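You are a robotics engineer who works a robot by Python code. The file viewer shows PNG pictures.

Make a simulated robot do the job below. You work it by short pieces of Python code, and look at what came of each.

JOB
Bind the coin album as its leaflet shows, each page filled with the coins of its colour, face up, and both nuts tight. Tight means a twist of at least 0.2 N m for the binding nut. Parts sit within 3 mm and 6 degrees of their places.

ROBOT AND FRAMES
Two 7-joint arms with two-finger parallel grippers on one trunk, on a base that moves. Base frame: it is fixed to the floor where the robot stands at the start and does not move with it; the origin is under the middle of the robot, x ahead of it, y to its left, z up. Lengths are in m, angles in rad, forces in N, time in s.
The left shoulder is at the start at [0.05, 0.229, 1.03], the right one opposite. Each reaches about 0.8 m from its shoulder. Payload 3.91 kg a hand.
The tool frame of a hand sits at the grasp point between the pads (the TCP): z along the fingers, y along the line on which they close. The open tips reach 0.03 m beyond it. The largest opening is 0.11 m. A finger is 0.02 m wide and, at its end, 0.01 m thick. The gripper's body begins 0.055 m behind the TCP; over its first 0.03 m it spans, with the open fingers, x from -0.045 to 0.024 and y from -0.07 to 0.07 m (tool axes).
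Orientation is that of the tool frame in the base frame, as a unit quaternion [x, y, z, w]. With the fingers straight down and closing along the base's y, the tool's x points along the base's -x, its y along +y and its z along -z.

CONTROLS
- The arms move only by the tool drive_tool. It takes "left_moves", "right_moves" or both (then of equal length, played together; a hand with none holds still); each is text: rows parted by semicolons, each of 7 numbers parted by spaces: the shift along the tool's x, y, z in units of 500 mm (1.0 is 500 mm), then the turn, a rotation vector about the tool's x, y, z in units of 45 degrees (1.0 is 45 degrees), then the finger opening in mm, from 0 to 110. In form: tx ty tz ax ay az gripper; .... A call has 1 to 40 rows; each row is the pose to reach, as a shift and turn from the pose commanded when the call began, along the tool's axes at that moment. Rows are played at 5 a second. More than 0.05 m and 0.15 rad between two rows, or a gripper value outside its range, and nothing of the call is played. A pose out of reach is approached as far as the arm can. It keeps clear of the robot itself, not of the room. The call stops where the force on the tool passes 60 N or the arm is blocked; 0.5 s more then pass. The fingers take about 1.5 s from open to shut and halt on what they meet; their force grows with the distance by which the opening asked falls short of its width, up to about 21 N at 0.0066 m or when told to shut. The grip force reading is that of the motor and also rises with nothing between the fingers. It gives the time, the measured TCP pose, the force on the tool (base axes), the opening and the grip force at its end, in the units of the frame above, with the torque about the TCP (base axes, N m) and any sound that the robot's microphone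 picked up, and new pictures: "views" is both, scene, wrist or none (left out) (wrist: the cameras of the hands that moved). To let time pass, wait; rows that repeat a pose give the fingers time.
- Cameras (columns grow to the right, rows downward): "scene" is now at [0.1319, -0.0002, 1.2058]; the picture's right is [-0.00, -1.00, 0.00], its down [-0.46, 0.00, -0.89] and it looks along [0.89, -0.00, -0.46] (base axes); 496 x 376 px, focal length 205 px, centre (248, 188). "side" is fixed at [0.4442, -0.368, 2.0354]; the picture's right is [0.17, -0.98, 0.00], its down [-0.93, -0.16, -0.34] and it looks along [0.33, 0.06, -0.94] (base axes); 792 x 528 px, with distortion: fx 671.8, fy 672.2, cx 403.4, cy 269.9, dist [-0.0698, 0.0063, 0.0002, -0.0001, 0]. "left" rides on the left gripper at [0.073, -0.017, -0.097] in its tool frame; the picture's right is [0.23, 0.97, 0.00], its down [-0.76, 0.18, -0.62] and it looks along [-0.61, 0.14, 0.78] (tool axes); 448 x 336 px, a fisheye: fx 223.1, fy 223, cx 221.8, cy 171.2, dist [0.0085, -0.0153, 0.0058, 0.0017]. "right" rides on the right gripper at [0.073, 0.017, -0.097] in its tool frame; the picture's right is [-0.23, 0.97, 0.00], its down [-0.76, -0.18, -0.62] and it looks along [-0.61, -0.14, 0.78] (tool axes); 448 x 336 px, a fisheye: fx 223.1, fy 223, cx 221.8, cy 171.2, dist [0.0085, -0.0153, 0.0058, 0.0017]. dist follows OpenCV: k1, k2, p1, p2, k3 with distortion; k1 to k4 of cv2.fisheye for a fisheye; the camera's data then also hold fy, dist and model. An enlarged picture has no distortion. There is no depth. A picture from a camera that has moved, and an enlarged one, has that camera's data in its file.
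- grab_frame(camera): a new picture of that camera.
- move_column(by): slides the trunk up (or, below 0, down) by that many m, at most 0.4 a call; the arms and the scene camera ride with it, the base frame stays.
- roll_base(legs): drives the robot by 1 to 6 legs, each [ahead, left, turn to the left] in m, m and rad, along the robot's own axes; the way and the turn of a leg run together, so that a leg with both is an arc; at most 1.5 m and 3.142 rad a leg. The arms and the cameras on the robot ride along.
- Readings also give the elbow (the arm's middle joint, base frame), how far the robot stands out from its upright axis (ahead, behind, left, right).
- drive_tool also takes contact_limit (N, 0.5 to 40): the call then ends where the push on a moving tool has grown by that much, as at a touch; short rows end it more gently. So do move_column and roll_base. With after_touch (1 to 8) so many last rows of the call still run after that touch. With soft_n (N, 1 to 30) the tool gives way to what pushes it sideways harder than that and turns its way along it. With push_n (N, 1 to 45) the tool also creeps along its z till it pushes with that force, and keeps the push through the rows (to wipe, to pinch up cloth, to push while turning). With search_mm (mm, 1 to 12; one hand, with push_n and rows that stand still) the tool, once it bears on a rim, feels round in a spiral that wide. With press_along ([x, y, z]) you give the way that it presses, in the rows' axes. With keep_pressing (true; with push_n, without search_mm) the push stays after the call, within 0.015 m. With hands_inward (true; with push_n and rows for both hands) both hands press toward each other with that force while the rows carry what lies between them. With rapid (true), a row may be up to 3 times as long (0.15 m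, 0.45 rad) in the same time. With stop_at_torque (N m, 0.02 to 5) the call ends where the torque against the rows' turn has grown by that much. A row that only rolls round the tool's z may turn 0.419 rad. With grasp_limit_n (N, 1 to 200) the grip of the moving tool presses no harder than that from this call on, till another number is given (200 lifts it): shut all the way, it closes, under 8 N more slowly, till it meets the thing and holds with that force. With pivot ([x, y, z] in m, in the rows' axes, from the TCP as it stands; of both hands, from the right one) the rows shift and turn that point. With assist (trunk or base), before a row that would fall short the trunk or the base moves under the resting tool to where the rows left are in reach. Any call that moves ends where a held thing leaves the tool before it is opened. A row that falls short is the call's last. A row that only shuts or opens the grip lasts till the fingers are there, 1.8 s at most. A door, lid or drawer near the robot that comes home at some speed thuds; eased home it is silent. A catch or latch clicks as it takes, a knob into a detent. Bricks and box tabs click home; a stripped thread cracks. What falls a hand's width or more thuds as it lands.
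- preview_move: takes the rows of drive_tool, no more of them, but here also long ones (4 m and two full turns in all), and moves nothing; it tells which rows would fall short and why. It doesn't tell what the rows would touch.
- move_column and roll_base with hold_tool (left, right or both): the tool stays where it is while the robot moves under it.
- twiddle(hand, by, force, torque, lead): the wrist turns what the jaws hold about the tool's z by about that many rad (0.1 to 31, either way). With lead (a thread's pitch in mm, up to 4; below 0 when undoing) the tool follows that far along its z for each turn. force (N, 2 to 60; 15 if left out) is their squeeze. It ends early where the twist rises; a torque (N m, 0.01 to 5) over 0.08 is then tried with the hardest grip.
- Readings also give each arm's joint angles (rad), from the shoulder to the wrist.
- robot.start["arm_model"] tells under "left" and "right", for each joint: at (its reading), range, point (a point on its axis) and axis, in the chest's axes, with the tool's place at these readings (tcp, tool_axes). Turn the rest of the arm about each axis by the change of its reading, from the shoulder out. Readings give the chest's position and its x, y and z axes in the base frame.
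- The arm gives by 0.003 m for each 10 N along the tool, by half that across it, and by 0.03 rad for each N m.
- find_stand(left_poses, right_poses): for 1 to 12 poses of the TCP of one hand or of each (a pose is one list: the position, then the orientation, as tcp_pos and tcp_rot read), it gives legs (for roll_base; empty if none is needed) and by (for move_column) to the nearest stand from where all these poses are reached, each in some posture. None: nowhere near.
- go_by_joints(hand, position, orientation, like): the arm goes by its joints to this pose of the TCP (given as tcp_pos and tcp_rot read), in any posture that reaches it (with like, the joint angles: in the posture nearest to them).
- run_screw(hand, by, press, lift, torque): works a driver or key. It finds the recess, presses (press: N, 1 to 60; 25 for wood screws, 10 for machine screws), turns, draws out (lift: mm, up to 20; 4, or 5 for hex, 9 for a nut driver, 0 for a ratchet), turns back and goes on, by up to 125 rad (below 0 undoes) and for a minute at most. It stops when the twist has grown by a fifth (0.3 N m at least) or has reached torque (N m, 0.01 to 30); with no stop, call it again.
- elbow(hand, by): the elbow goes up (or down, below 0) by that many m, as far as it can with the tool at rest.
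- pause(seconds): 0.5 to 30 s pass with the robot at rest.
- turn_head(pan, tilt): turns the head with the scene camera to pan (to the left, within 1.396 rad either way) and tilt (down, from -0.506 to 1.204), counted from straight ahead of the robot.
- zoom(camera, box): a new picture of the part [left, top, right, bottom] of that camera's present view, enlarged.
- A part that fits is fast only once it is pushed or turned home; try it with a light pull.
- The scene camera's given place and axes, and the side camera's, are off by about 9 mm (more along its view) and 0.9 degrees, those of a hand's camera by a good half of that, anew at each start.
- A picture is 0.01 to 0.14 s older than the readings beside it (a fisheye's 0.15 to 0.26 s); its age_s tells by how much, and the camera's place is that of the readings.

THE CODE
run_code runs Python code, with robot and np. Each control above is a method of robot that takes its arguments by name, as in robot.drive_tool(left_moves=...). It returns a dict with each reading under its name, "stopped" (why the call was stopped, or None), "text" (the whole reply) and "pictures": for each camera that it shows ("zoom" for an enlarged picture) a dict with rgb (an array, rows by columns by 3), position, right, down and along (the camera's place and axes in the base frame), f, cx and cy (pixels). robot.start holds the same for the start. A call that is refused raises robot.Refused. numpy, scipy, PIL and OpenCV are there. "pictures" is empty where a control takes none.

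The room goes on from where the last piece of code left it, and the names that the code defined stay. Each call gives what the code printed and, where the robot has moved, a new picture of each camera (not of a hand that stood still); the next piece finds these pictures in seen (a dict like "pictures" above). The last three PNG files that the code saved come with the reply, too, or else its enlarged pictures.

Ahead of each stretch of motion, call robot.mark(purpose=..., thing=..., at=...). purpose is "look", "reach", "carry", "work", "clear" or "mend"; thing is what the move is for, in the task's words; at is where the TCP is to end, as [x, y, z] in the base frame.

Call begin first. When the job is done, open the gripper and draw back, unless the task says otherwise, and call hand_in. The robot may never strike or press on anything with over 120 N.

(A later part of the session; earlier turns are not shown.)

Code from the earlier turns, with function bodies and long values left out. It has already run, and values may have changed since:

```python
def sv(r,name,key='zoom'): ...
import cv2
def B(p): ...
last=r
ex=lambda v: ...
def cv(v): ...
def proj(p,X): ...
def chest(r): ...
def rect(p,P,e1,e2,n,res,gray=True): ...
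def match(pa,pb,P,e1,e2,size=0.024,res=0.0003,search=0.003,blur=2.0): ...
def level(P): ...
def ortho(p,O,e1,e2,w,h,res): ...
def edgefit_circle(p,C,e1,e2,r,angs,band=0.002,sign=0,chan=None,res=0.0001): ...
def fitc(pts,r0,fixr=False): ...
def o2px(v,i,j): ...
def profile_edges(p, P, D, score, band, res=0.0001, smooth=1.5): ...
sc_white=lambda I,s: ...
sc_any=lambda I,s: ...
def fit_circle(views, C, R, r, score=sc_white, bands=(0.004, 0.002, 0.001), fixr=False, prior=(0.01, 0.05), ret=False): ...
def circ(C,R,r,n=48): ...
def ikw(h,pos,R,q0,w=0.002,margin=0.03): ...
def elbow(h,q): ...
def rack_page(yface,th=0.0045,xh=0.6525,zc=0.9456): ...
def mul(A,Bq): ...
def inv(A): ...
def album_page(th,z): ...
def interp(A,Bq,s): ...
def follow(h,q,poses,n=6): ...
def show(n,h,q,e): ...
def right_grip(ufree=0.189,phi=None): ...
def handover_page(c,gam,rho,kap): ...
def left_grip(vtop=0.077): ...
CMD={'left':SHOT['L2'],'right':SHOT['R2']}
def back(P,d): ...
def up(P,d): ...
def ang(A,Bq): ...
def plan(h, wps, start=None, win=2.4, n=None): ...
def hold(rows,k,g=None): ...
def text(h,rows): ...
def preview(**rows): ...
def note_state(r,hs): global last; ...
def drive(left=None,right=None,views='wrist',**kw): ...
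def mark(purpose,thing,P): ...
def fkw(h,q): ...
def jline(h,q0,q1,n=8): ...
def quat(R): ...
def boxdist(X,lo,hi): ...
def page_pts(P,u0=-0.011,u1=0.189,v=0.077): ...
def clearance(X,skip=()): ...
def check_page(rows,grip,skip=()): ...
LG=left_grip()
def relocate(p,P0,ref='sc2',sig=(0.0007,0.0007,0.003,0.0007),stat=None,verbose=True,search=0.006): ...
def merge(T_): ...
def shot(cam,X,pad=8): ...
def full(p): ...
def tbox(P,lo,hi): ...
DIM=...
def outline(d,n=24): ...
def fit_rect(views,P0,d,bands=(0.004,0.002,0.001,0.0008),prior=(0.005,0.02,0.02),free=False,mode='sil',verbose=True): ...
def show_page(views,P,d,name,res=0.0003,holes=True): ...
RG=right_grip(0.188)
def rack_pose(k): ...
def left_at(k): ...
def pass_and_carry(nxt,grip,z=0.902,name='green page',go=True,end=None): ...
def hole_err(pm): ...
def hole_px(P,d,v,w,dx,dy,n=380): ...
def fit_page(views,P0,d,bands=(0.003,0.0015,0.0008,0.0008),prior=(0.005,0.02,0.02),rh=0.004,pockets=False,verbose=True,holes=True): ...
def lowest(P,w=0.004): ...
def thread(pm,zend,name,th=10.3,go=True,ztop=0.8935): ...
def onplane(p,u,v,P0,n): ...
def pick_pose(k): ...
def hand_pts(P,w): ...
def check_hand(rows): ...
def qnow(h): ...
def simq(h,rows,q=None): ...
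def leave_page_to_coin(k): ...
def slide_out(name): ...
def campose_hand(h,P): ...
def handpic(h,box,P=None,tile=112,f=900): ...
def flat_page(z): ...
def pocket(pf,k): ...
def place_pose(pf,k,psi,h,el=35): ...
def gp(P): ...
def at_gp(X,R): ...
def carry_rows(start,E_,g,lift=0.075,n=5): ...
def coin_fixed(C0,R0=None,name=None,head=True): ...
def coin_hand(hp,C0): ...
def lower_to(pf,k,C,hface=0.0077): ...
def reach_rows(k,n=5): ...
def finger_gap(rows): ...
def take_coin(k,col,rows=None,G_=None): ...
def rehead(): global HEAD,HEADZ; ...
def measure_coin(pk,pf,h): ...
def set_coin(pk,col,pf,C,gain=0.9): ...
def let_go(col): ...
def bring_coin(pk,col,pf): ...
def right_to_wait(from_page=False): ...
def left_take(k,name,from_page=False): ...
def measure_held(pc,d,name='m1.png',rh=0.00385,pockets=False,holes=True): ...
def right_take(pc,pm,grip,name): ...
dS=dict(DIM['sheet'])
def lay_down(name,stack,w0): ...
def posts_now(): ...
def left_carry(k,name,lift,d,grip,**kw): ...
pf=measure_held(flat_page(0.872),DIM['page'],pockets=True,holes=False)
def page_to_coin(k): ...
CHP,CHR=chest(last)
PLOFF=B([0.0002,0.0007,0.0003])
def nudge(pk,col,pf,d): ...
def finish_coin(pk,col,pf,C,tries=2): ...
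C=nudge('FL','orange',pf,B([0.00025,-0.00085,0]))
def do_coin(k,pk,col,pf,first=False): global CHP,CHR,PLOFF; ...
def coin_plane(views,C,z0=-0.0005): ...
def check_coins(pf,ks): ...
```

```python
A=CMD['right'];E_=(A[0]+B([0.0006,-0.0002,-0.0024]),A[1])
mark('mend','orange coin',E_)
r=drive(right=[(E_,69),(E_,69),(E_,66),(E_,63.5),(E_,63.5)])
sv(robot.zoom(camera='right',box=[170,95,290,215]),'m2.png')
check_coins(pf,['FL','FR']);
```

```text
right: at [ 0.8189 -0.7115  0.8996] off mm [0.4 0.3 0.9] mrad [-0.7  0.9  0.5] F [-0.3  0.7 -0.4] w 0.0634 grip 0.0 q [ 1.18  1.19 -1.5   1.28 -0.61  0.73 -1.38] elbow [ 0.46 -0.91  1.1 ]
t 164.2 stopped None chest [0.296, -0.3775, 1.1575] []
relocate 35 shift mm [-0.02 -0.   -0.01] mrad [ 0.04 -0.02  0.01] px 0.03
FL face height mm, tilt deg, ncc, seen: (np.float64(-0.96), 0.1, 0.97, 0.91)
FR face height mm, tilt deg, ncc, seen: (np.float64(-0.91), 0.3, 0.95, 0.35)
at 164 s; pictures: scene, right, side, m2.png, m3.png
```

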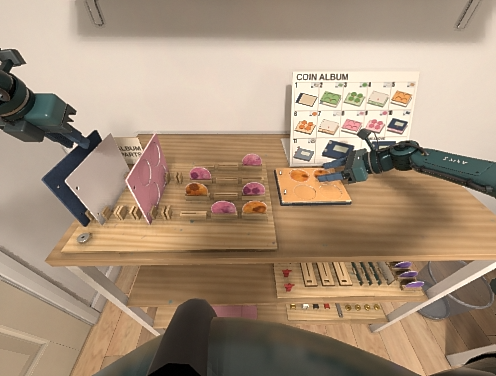

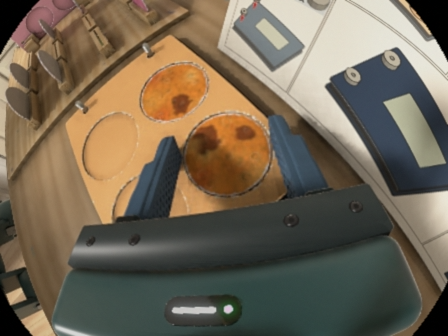

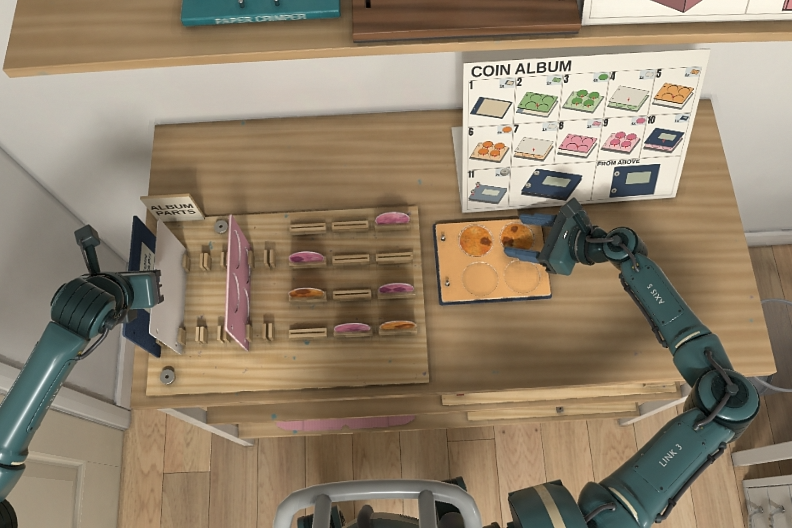

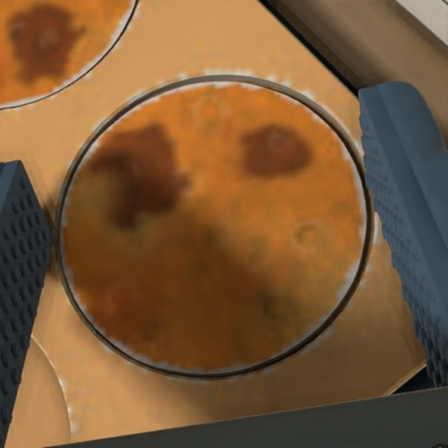

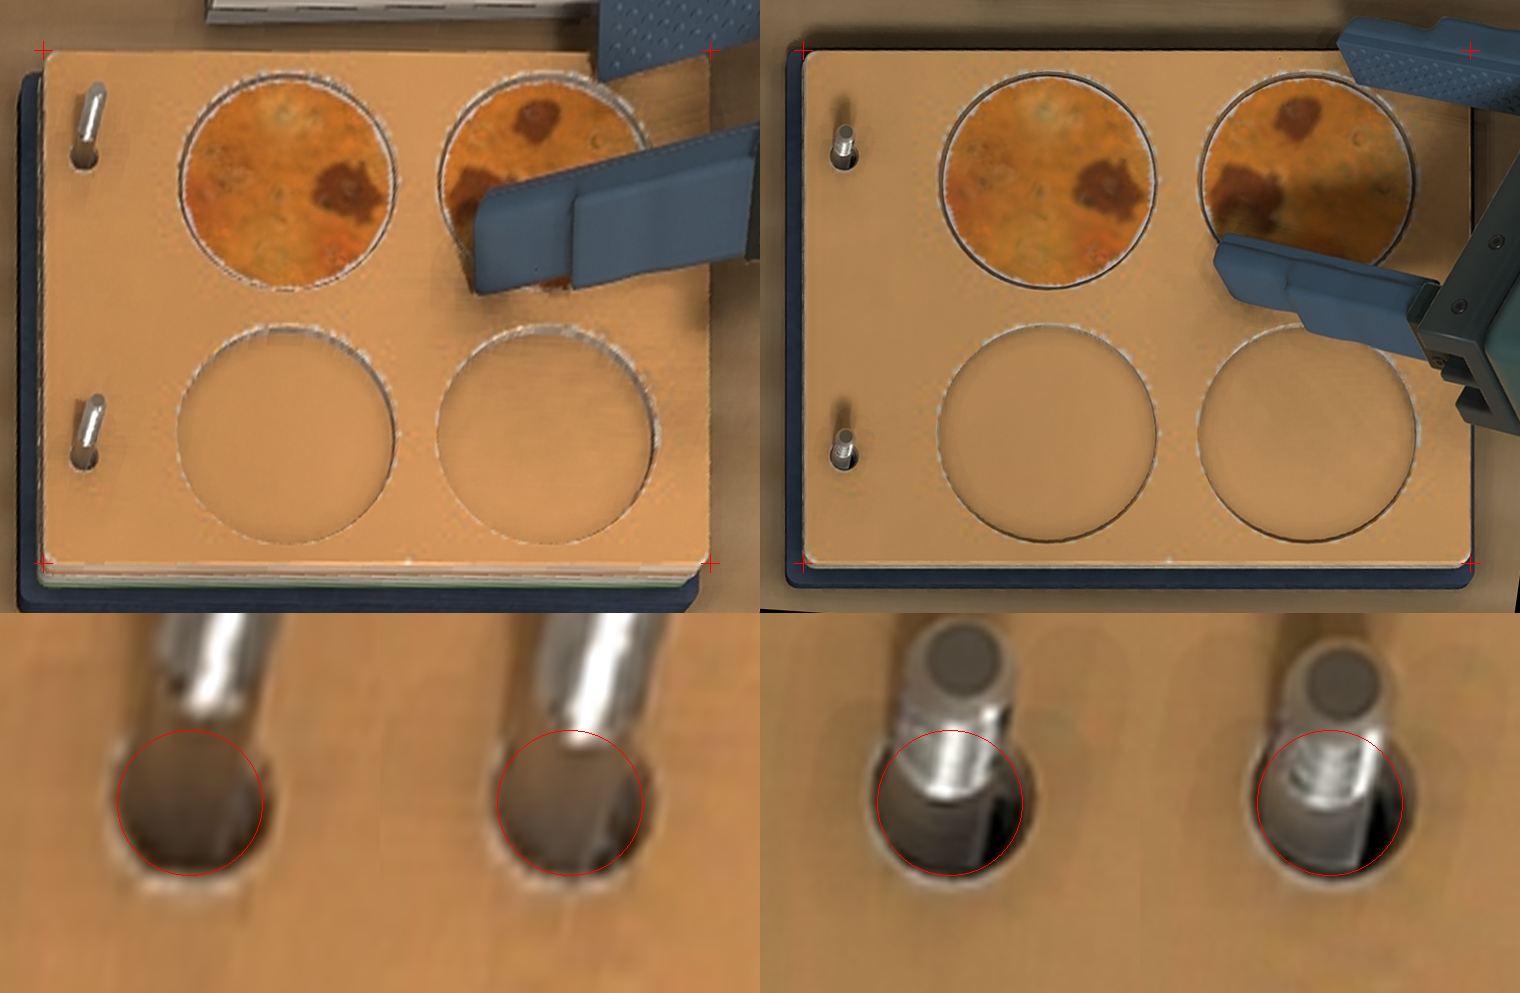

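```python
def let_go(col):
    mark('clear',col+' coin',CMD['right']);r=drive(right=[(CMD['right'],65)])
    sv(robot.zoom(camera='right',box=[170,95,290,215]),'m2.png')
def finish_coin(pk,col,pf,C,tries=2):
    for i in range(tries+1):
        off=C-pocket(pf,pk);m=np.linalg.norm(off[:2])
        if m<=0.0009 and off[2]<0.0092:
            let_go(col);check_coins(pf,[pk]);return
        if m>0.003 or i==tries: print('NOT RELEASED');return C
        d=-(0.75 if i==0 else 0.6)*off;d[2]=min(0,0.0077-off[2]);C=nudge(pk,col,pf,d)
def do_coin(k,pk,col,pf,first=False):
    global PLOFF,CHP,CHR
    CHP,CHR=chest(last);PLOFF=B([0.0002,0.0010 if pk[1]=='R' else 0.0003,-0.0001])
    take_coin(k,col,*(page_to_coin(k) if first else ()))
    return finish_coin(pk,col,pf,bring_coin(pk,col,pf))
C2=do_coin((1,0),'NL','orange',pf)
```

```text
27 ('body', {'pink': 0.05, 'coins': 0.017, 'table': 0.039}) finger gap 0.008 every row is in reach min q6 0.73 [ 1.7   0.01 -2.    1.48 -2.04  1.26 -1.31  0.  ]
right: at [ 0.7148 -0.3048  0.9183] off mm [ 0.7 -0.9  0.1] mrad [ 2.4 -1.7 -3.3] F [-0.4  1.4 -0.2] w 0.0624 grip 12.1 q [ 1.68  0.02 -1.96  1.48 -2.06  1.28 -1.32] elbow [ 0.59 -0.58  1.18]
t 170.5 stopped None chest [0.2962, -0.3775, 1.154] []
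25 ('body', {'pink': 0.05, 'coins': 0.021, 'table': 0.036}) every row is in reach
right: at [ 0.7413 -0.6359  0.9003] off mm [-0.5 -1.2 -0.2] mrad [ 1.9 -1.1  0.8] F [-0.6 -0.8 -0.7] w 0.0624 grip 12.2 q [ 1.14  1.32 -1.53  1.77 -0.92  0.43 -1.01] elbow [ 0.43 -0.93  1.12]
t 176.0 stopped None chest [0.2961, -0.3775, 1.1526] []
relocate 39 shift mm [ 0.   -0.02  0.7 ] mrad [ 0.01 -0.04  0.03] px 0.02
coin-pocket [-0.71 -0.12  8.32] normal [-0.0017  0.0006  1.    ] 0.42
right: at [ 0.7412 -0.6355  0.9003] off mm [-0.5 -0.8 -0.3] mrad [ 1.4 -0.9  0.9] F [0.4 0.2 0.1] w 0.0652 grip 0.0 q [ 1.14  1.32 -1.53  1.77 -0.92  0.43 -1.01] elbow [ 0.43 -0.93  1.12]
t 176.6 stopped None chest [0.2961, -0.3775, 1.1526] []
relocate 39 shift mm [-0.02  0.   -0.03] mrad [-0.   -0.06 -0.  ] px 0.02
NL face height mm, tilt deg, ncc, seen: (np.float64(-0.59), 1.2, 0.95, 0.44)
at 177 s; pictures: scene, right, side, m1.png, m2.png, m3.png
```

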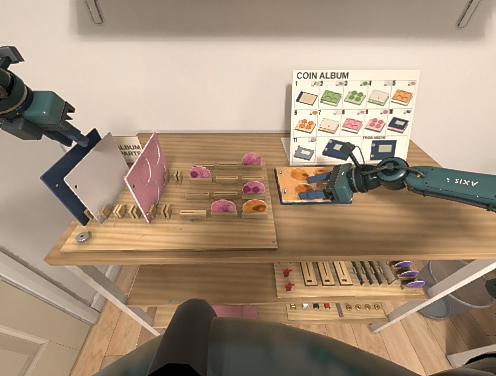

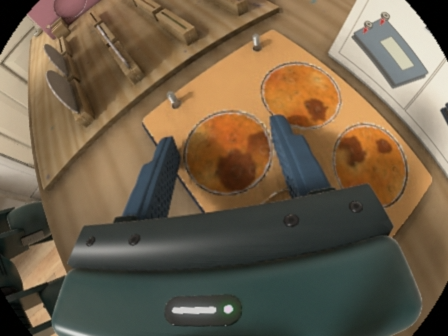

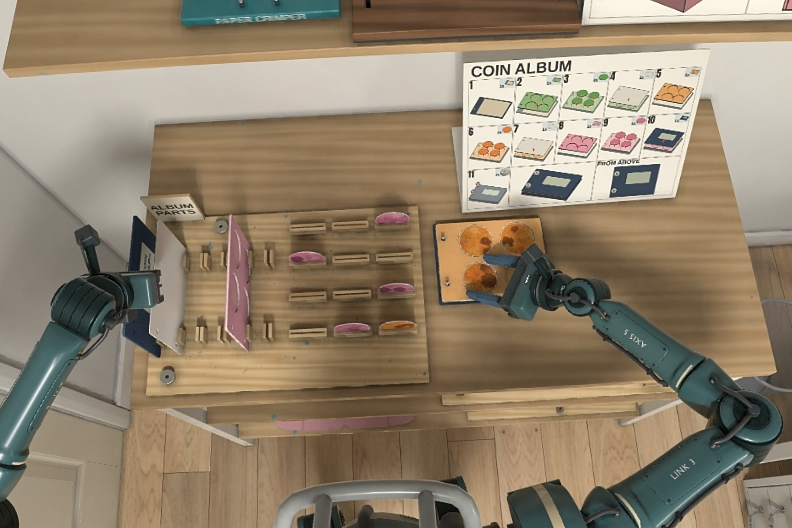

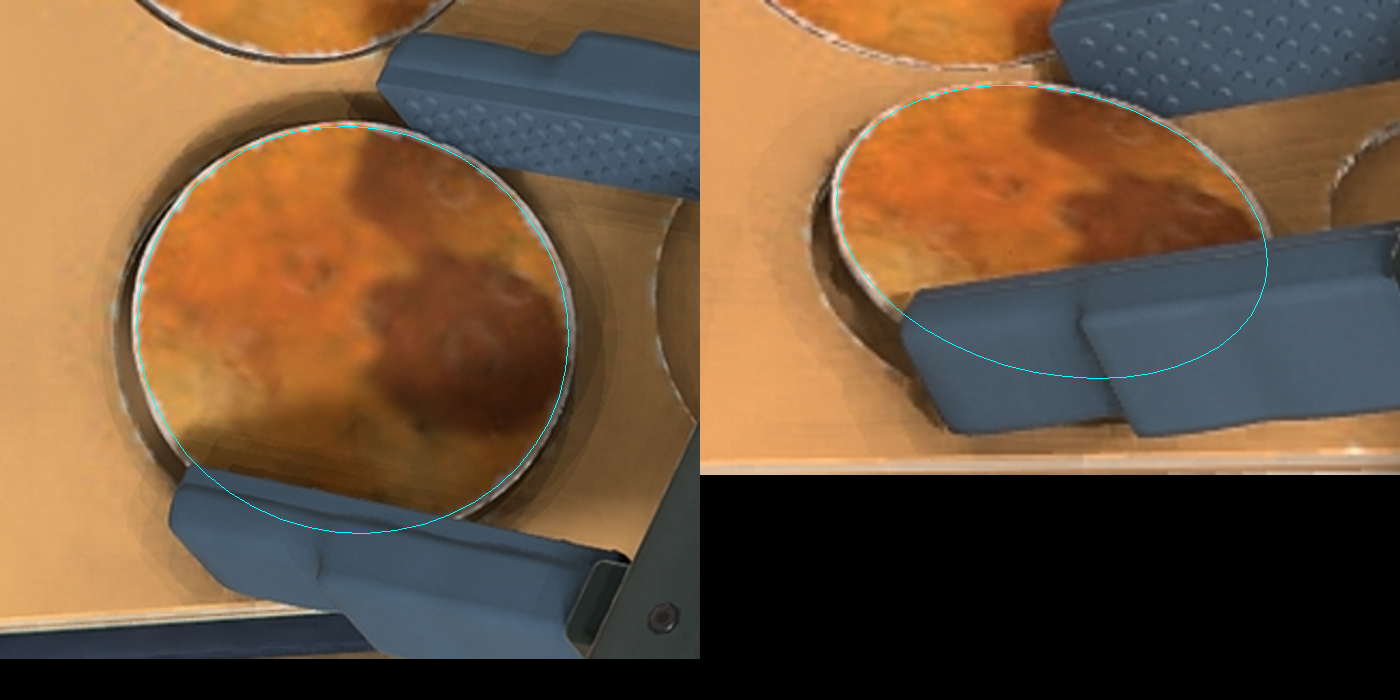

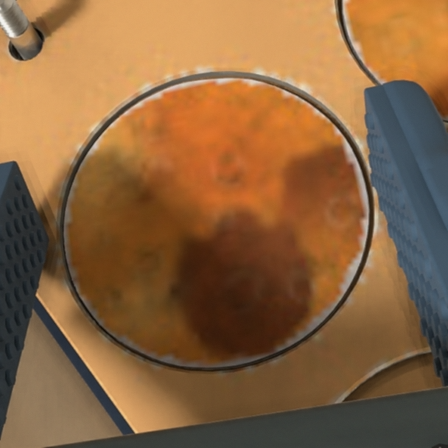

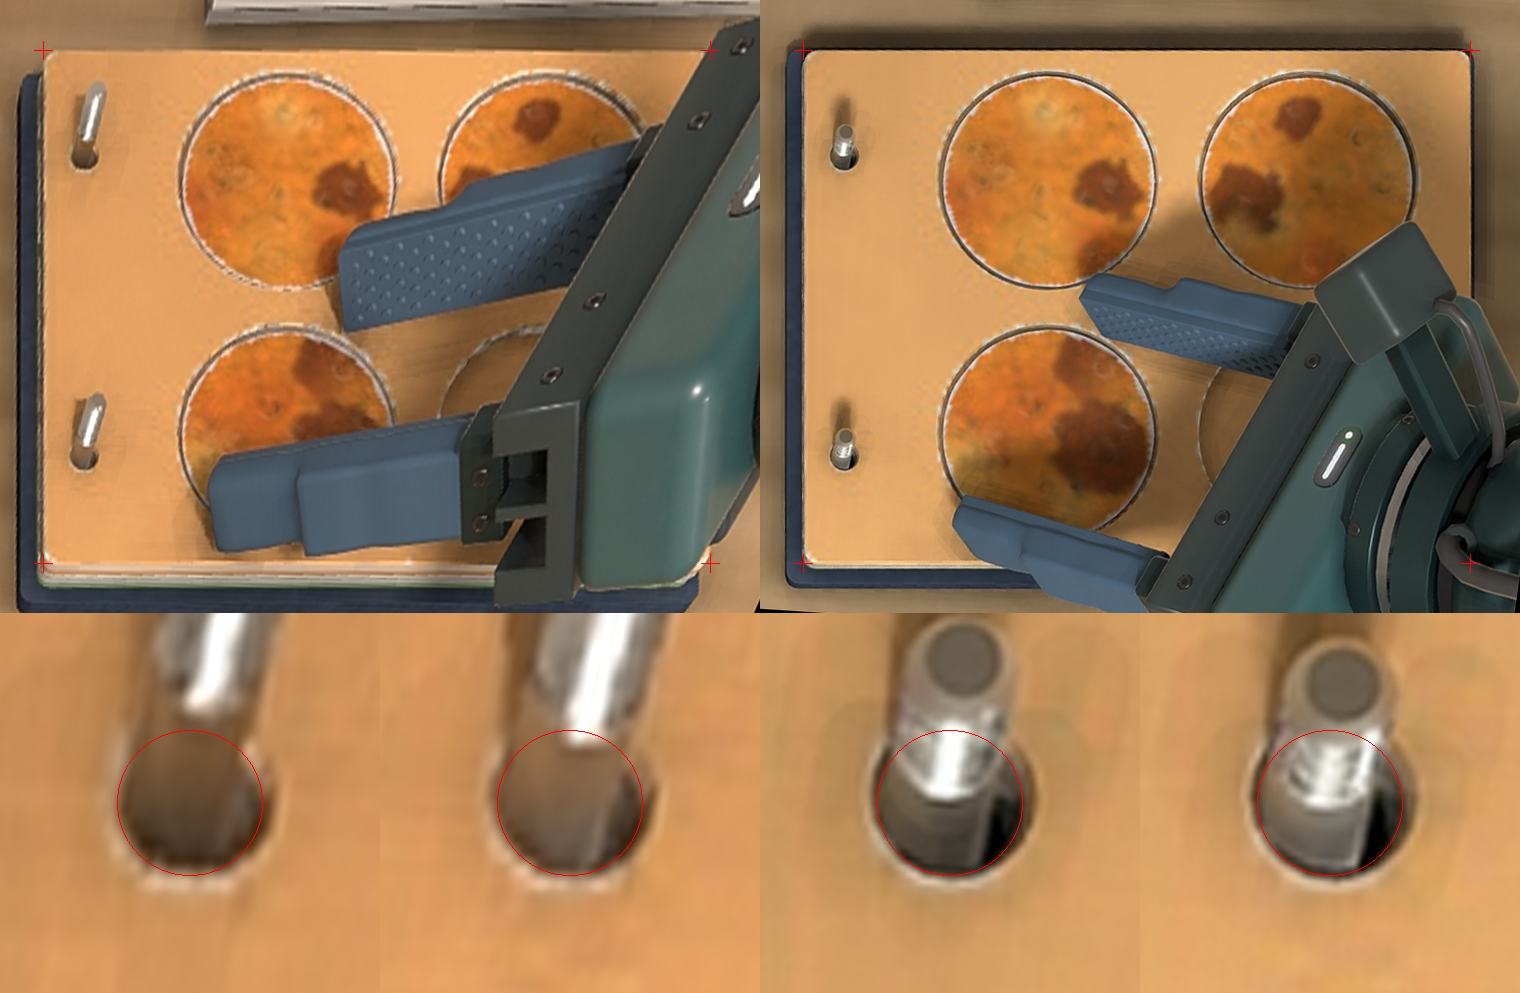

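```python
C2=do_coin((0,2),'NR','orange',pf)
check_coins(pf,['FL','FR','NL','NR']);
```

```text
27 ('body', {'coins': 0.047, 'table': 0.041}) finger gap 0.021 every row is in reach min q6 0.44 [ 1.63  0.55 -1.92  2.17 -2.3   1.48 -1.2   0.  ]
right: at [ 0.6439 -0.4651  0.9199] off mm [-1.  -1.6  2.1] mrad [0.5 0.  3.3] F [ 0.4 -0.3  0.4] w 0.0624 grip 12.2 q [ 1.62  0.55 -1.92  2.18 -2.31  1.48 -1.2 ] elbow [ 0.59 -0.74  1.16]
t 182.9 stopped None chest [0.2947, -0.3784, 1.1556] []
25 ('body', {'coins': 0.051, 'table': 0.036}) every row is in reach
right: at [ 0.7419 -0.713   0.9007] off mm [-0.2 -1.   0.1] mrad [-0.2 -1.8 -4.2] F [-0.1 -0.2  0.3] w 0.0624 grip 12.5 q [ 1.16  1.43 -1.57  1.64 -0.6   0.58 -1.38] elbow [ 0.4  -0.94  1.13]
t 188.2 stopped None chest [0.297, -0.3776, 1.1545] []
relocate 40 shift mm [ 0.01 -0.03  0.89] mrad [ 0.02 -0.02 -0.02] px 0.02
coin-pocket [-0.18 -0.4   7.27] normal [-0.0009 -0.0001  1.    ] 0.37
right: at [ 0.7419 -0.7129  0.9007] off mm [-0.2 -0.9  0.1] mrad [-0.4 -1.5 -4.4] F [-1.1 -0.7  0. ] w 0.0654 grip 0.0 q [ 1.16  1.43 -1.57  1.64 -0.6   0.58 -1.38] elbow [ 0.4  -0.94  1.13]
t 189.0 stopped None chest [0.2969, -0.3776, 1.1545] []
relocate 40 shift mm [-0.07  0.01  0.11] mrad [-0.02  0.07  0.08] px 0.03
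NR face height mm, tilt deg, ncc, seen: (np.float64(-0.76), 0.7, 0.92, 0.47)
relocate 40 shift mm [-0.02 -0.02  0.  ] mrad [ 0.   -0.    0.03] px 0.02
FL face height mm, tilt deg, ncc, seen: (np.float64(-0.81), 0.1, 0.97, 0.91)
FR face height mm, tilt deg, ncc, seen: (np.float64(-0.81), 0.1, 0.97, 0.9)
NL face height mm, tilt deg, ncc, seen: (np.float64(-0.94), 0.1, 0.98, 0.91)
NR face height mm, tilt deg, ncc, seen: (np.float64(-0.77), 0.7, 0.91, 0.47)
at 189 s; pictures: scene, right, side, m1.png, m2.png, m3.png
```

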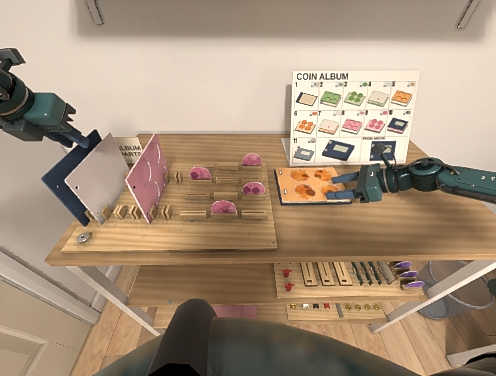

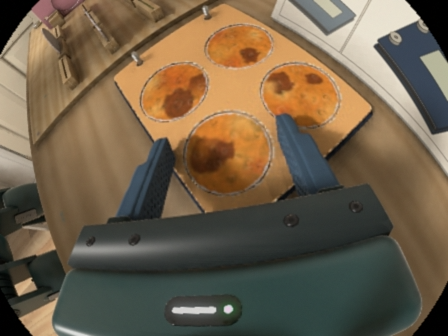

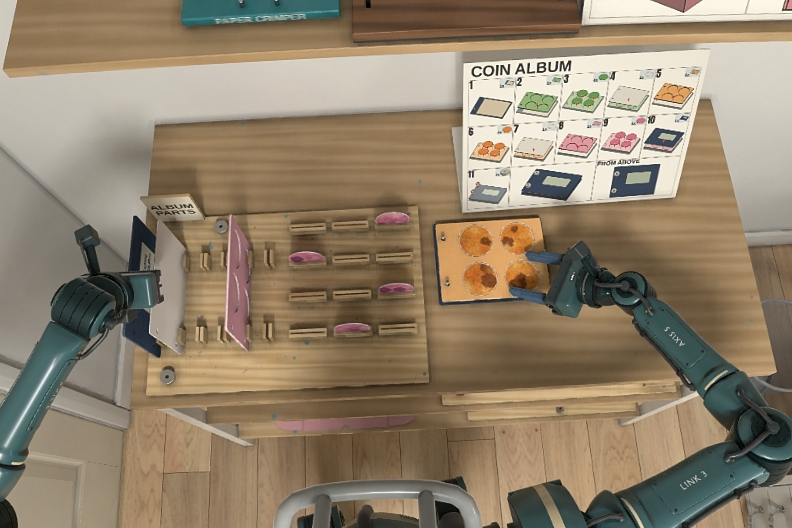

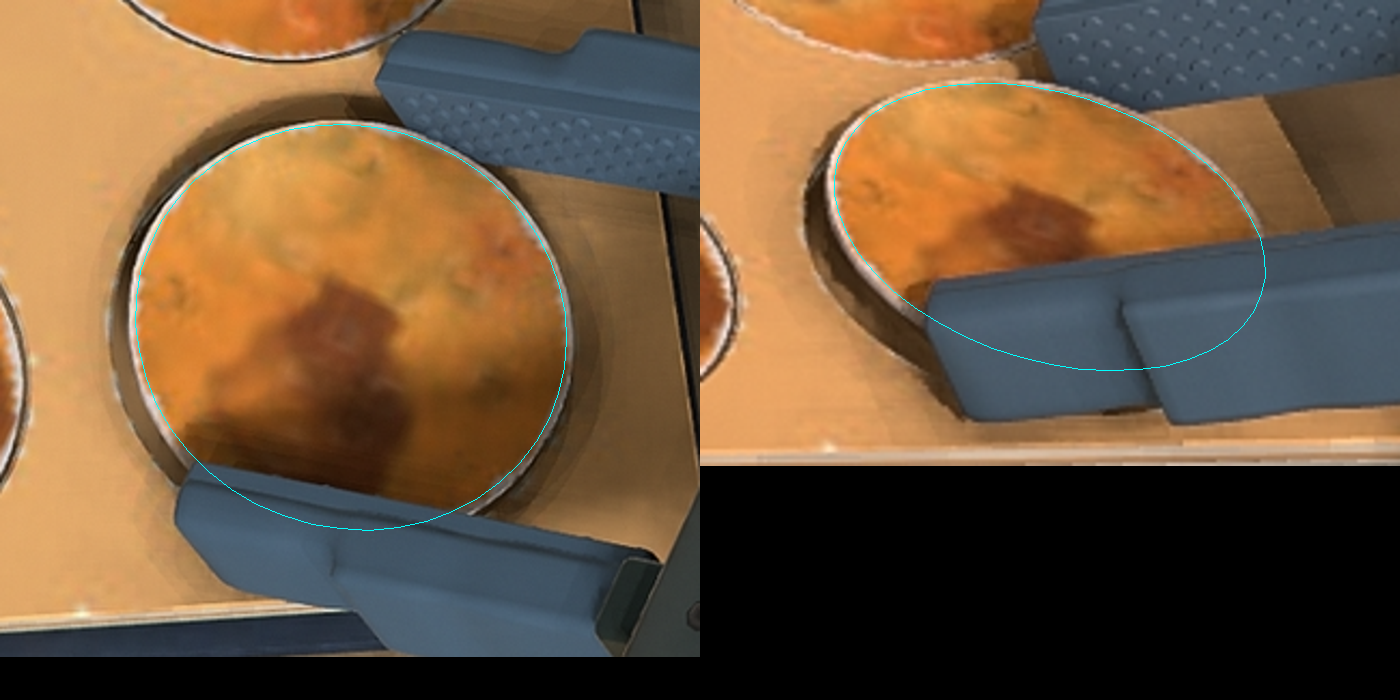

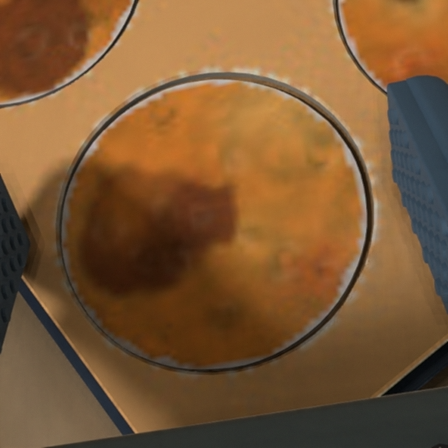

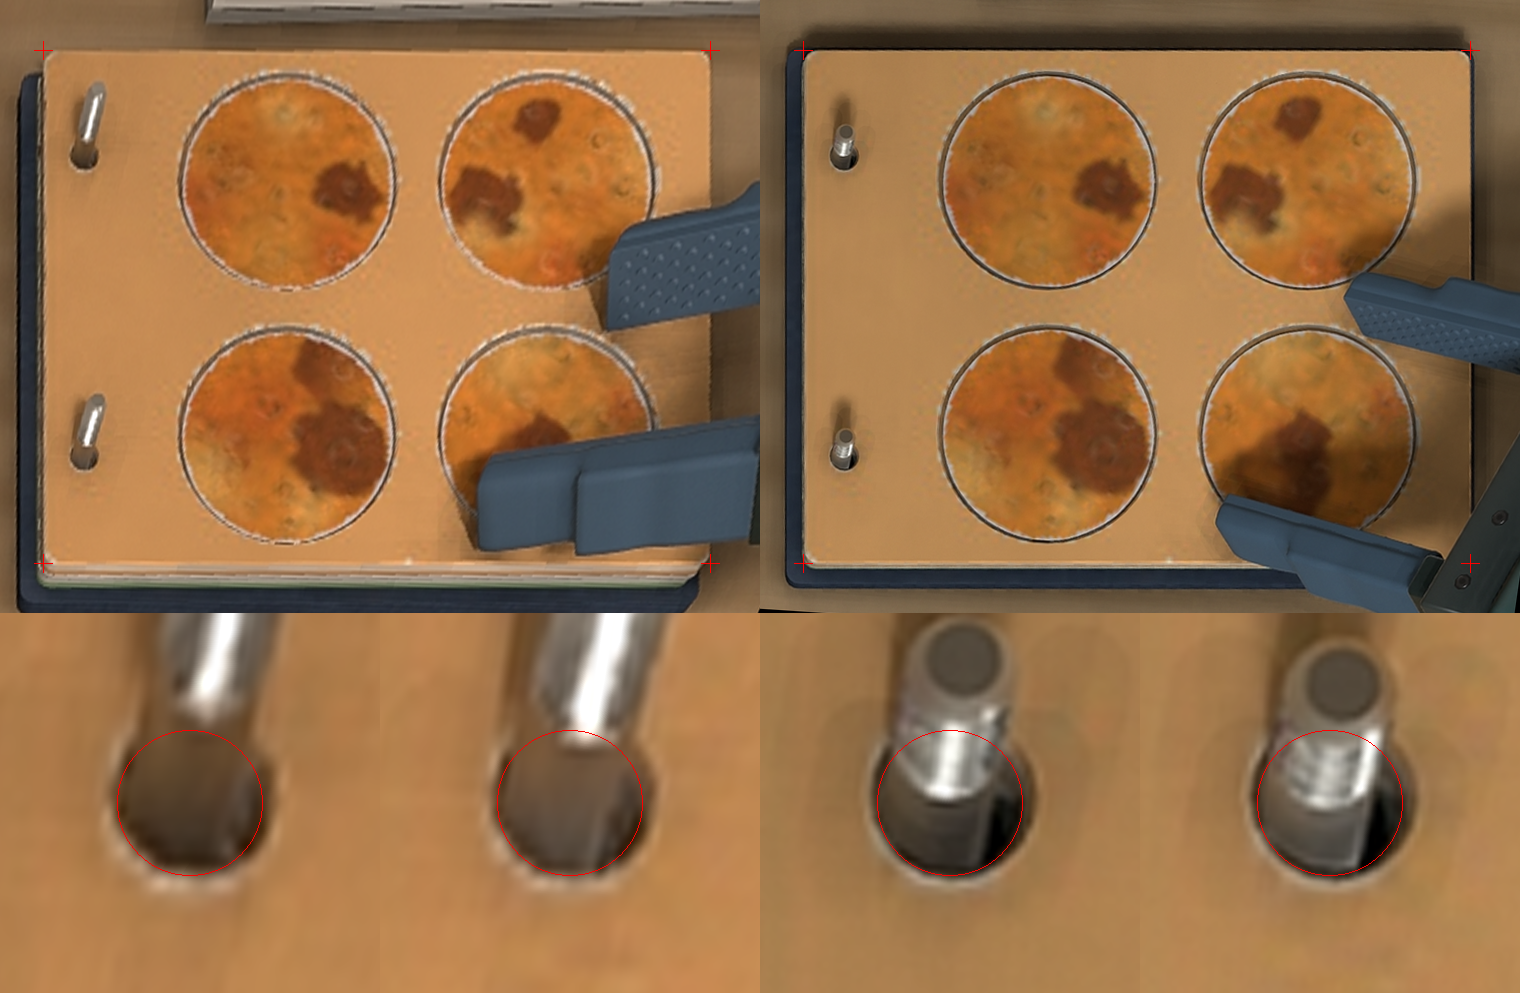

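```python
r=left_take('s1','sheet')
assert r['left_grip_force']>15
sv(robot.zoom(camera='left',box=[142,70,302,230]),'m2.png')
pc,pm=left_carry('s1','sheet',0.18,dS,LG,rh=0.00375)
if np.linalg.norm(pm[0]-pc[0])<0.006: r=right_take(pc,pm,RG,'sheet')
```

```text
12 11 every row is in reach ('body', {'table': 0.042}, 'fingers', {'table': 0.022})
left: at [ 0.7424 -0.0736  1.0266] off mm [-0.  -1.4  0.4] mrad [0.  1.5 0.7] F [-0.1  0.3  0.4] w 0.0007 grip 21.1 q [ 1.68  0.88 -1.62  1.58 -1.77  1.15  0.56] elbow [0.37 0.06 1.18]
right: at [ 0.6938 -0.6154  1.1148] off mm [ 0.5 -0.9  0.3] mrad [-1.8 -3.2 -0.1] F [-0.2  0.8 -0.6] w 0.0263 grip 0.1 q [ 1.25  1.32 -1.35  1.64  0.    1.16 -1.34] elbow [ 0.43 -0.93  1.13]
t 192.1 stopped None chest [0.2963, -0.3781, 1.1577] []
22 {'pink': 0.032, 'cover': 0.036, 'coins': 0.06, 'leaflet': 1.0, 'table': 0.014} every row is in reach
left: at [ 0.6923 -0.4192  1.1614] off mm [-0.4 -1.2  1.8] mrad [ 1.1  1.1 -0.5] F [-0.2  0.6  0.5] w 0.0007 grip 21.3 q [ 1.54  0.23 -1.13  1.2  -0.99  1.39 -0.49] elbow [ 0.5  -0.1   1.16]
t 196.9 stopped None chest [0.2966, -0.3772, 1.1609] []
relocate 19 shift mm [ 0.04 -0.   -1.04] mrad [ 0.16  0.11 -0.13] px 0.03
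fit px 0.13 inl 0.98 shift(page axes) mm [ 2.53 -0.09  2.08] mrad [ 1.3  6.7 -1. ]
right: at [ 0.6882 -0.5565  1.1187] off mm [ 0.  -0.2  0.5] mrad [-1.8 -1.4  2.5] F [ 1.2 -0.4  0.4] w 0.0004 grip 20.8 q [ 1.25  1.25 -1.34  1.74 -0.02  0.98 -1.32] elbow [ 0.45 -0.92  1.13]
t 199.0 stopped None chest [0.2966, -0.3772, 1.1609] []
left F [-1.0932  0.1576 -0.5   ]
at 199 s; pictures: scene, right, left, side, m2.png, m1.png
```

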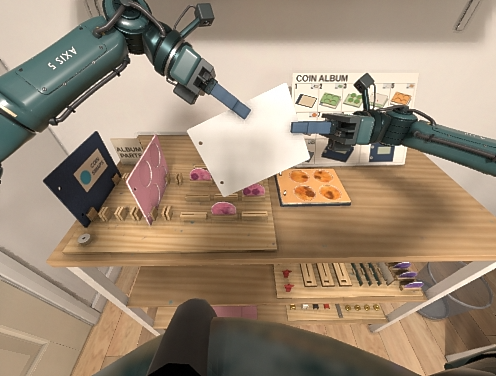

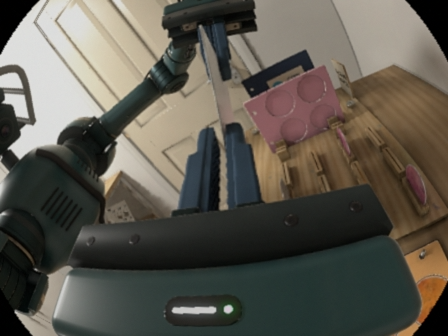

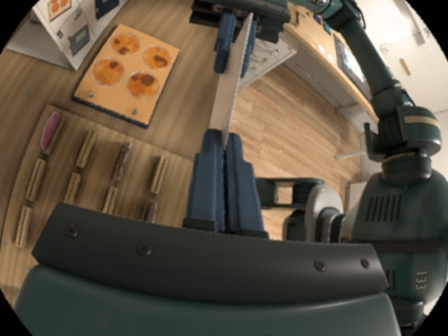

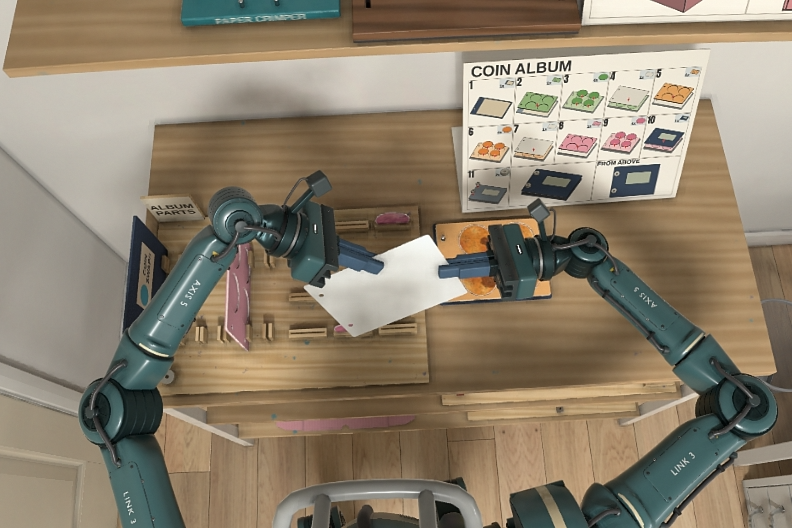

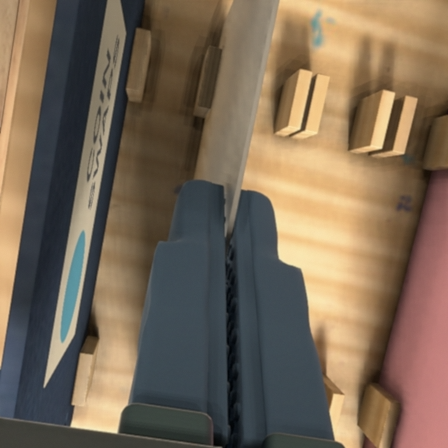

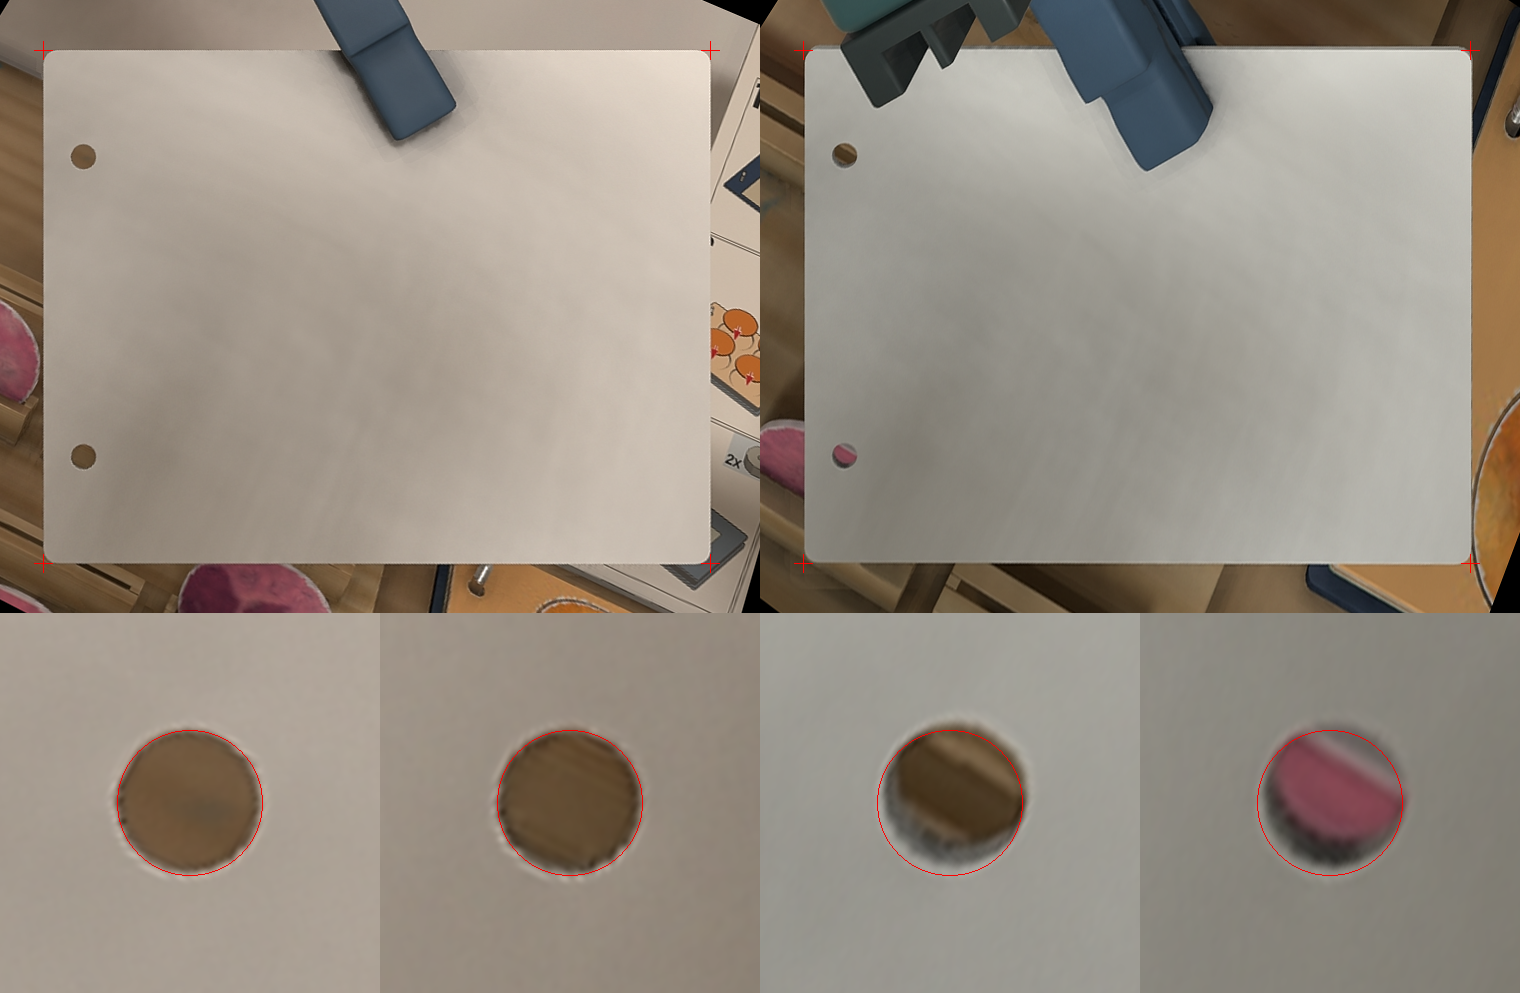

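```python
posts_now()
r=pass_and_carry('pink',RG,z=0.899,name='sheet')
pc=mul(CMD['right'],inv(RG))
pm=measure_held(pc,dS,rh=0.00375);hole_err(pm)
```

```text
post tops moved (X,Y mm, score): [[0.1, 0.1, 0.27], [-3.0, 3.0, 0.11]]
18 23 {'pink': 0.165, 'cover': 0.308, 'coins': 0.041, 'leaflet': 0.041, 'table': 0.037} left tip min z 1.0564916512459888
every row is in reach
left: at [ 0.7096 -0.1928  1.0829] off mm [0.7 0.2 0.4] mrad [-5.1 -2.  -2.4] F [ 0.1 -0.6 -0.9] w 0.0232 grip 0.0 q [ 1.77  0.72 -1.56  1.78 -1.8   1.34  0.91] elbow [0.41 0.03 1.21]
right: at [ 0.7757 -0.7518  0.9338] off mm [-1.2 -0.5  0.5] mrad [-0.3 -1.4 -2. ] F [-0.3 -0.3  0.6] w 0.0002 grip 20.5 q [ 1.05  1.29 -1.57  1.2   0.17  1.04 -0.58] elbow [ 0.43 -0.92  1.11]
t 204.3 stopped None chest [0.2949, -0.3763, 1.1616] []
relocate 37 shift mm [ 0.12 -0.03  0.69] mrad [-0.06  0.07  0.06] px 0.03
fit px 0.09 inl 1.00 shift(page axes) mm [ 0.73 -0.28  0.36] mrad [ 3.6  0.8 -5.9]
far hole - post top (table axes, mm) [-0.02 -0.89  9.1 ]
near hole - post top (table axes, mm) [-0.53 -0.43  9.15]
tilt deg 9.96 roll deg 0.26
at 204 s; pictures: scene, right, left, side, m1.png
```

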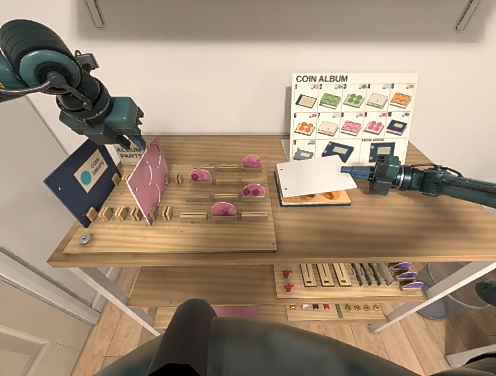

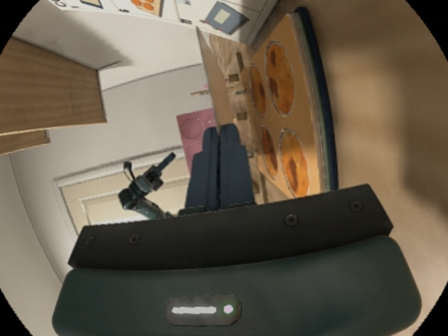

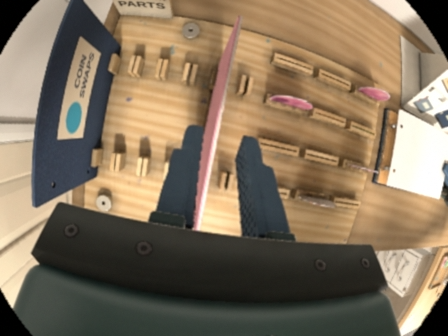

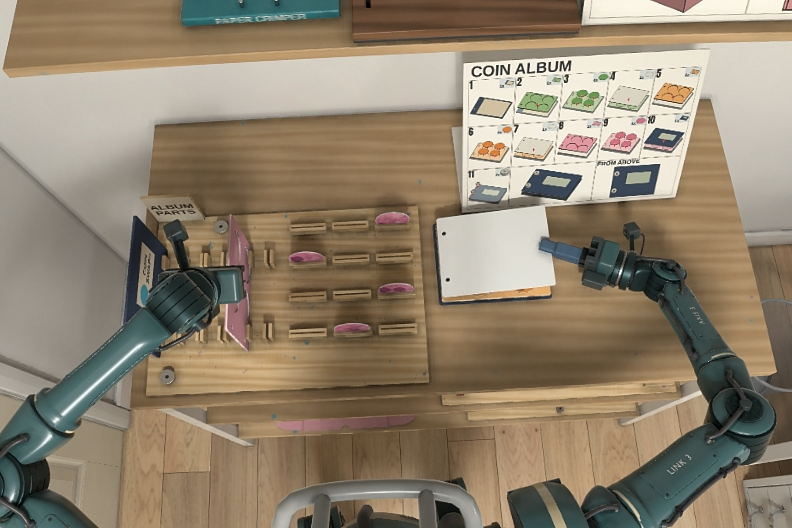

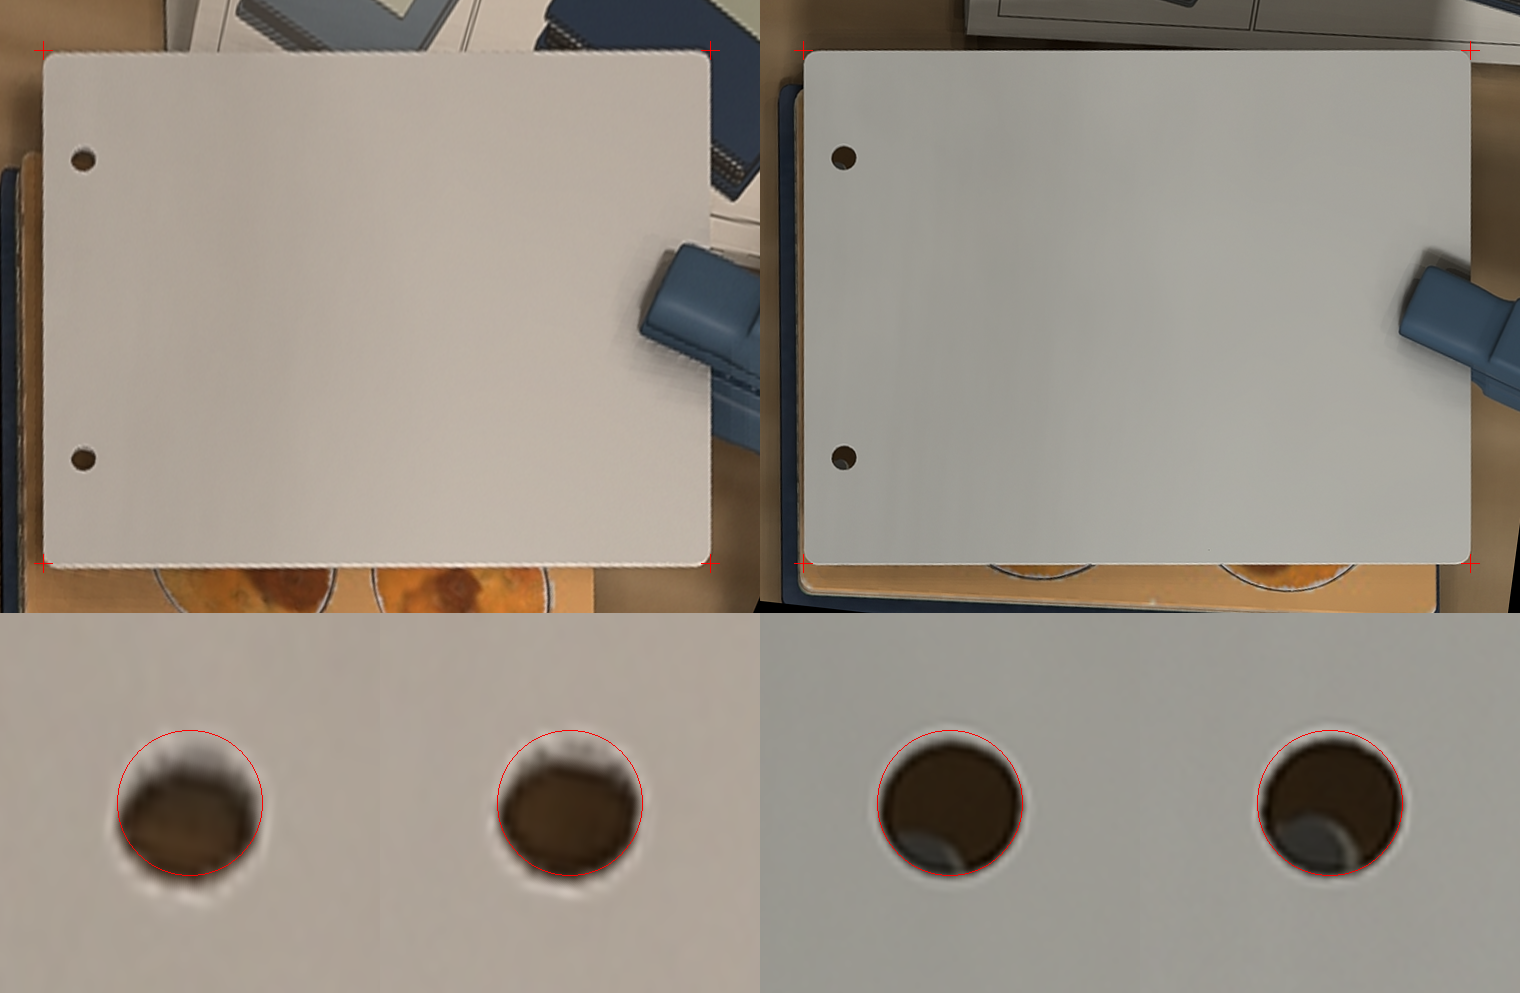

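```python
r,grip=thread(pm,0.8825,'sheet',th=10.2,ztop=0.8925)
pc=mul(CMD['right'],inv(grip))
pm=measure_held(pc,dS,holes=False);hole_err(pm)
```

```text
7 {'body': np.float64(0.007), 'tip': np.float64(0.0394), 'fing': np.float64(0.0406), 'box': np.float64(0.0475)}
right: at [ 0.7783 -0.751   0.9171] off mm [-0.1 -0.5 -0.1] mrad [5.6 2.5 1.2] F [ 1.  -0.6 -0.4] w 0.0002 grip 20.8 q [ 1.02  1.25 -1.57  1.15  0.18  1.06 -0.6 ] elbow [ 0.44 -0.92  1.1 ]
t 206.0 stopped None chest [0.2949, -0.3763, 1.1616] []
relocate 41 shift mm [-0.04  0.01  0.07] mrad [-0.02  0.02 -0.  ] px 0.03
fit px 0.08 inl 1.00 shift(page axes) mm [-0.68 -0.29  0.66] mrad [-1.7  1.7  4.1]
far hole - post top (table axes, mm) [-0.04  0.95 -7.67]
near hole - post top (table axes, mm) [-0.55  0.61 -6.99]
tilt deg 10.10 roll deg -0.14
at 206 s; pictures: scene, right, side, m1.png
```

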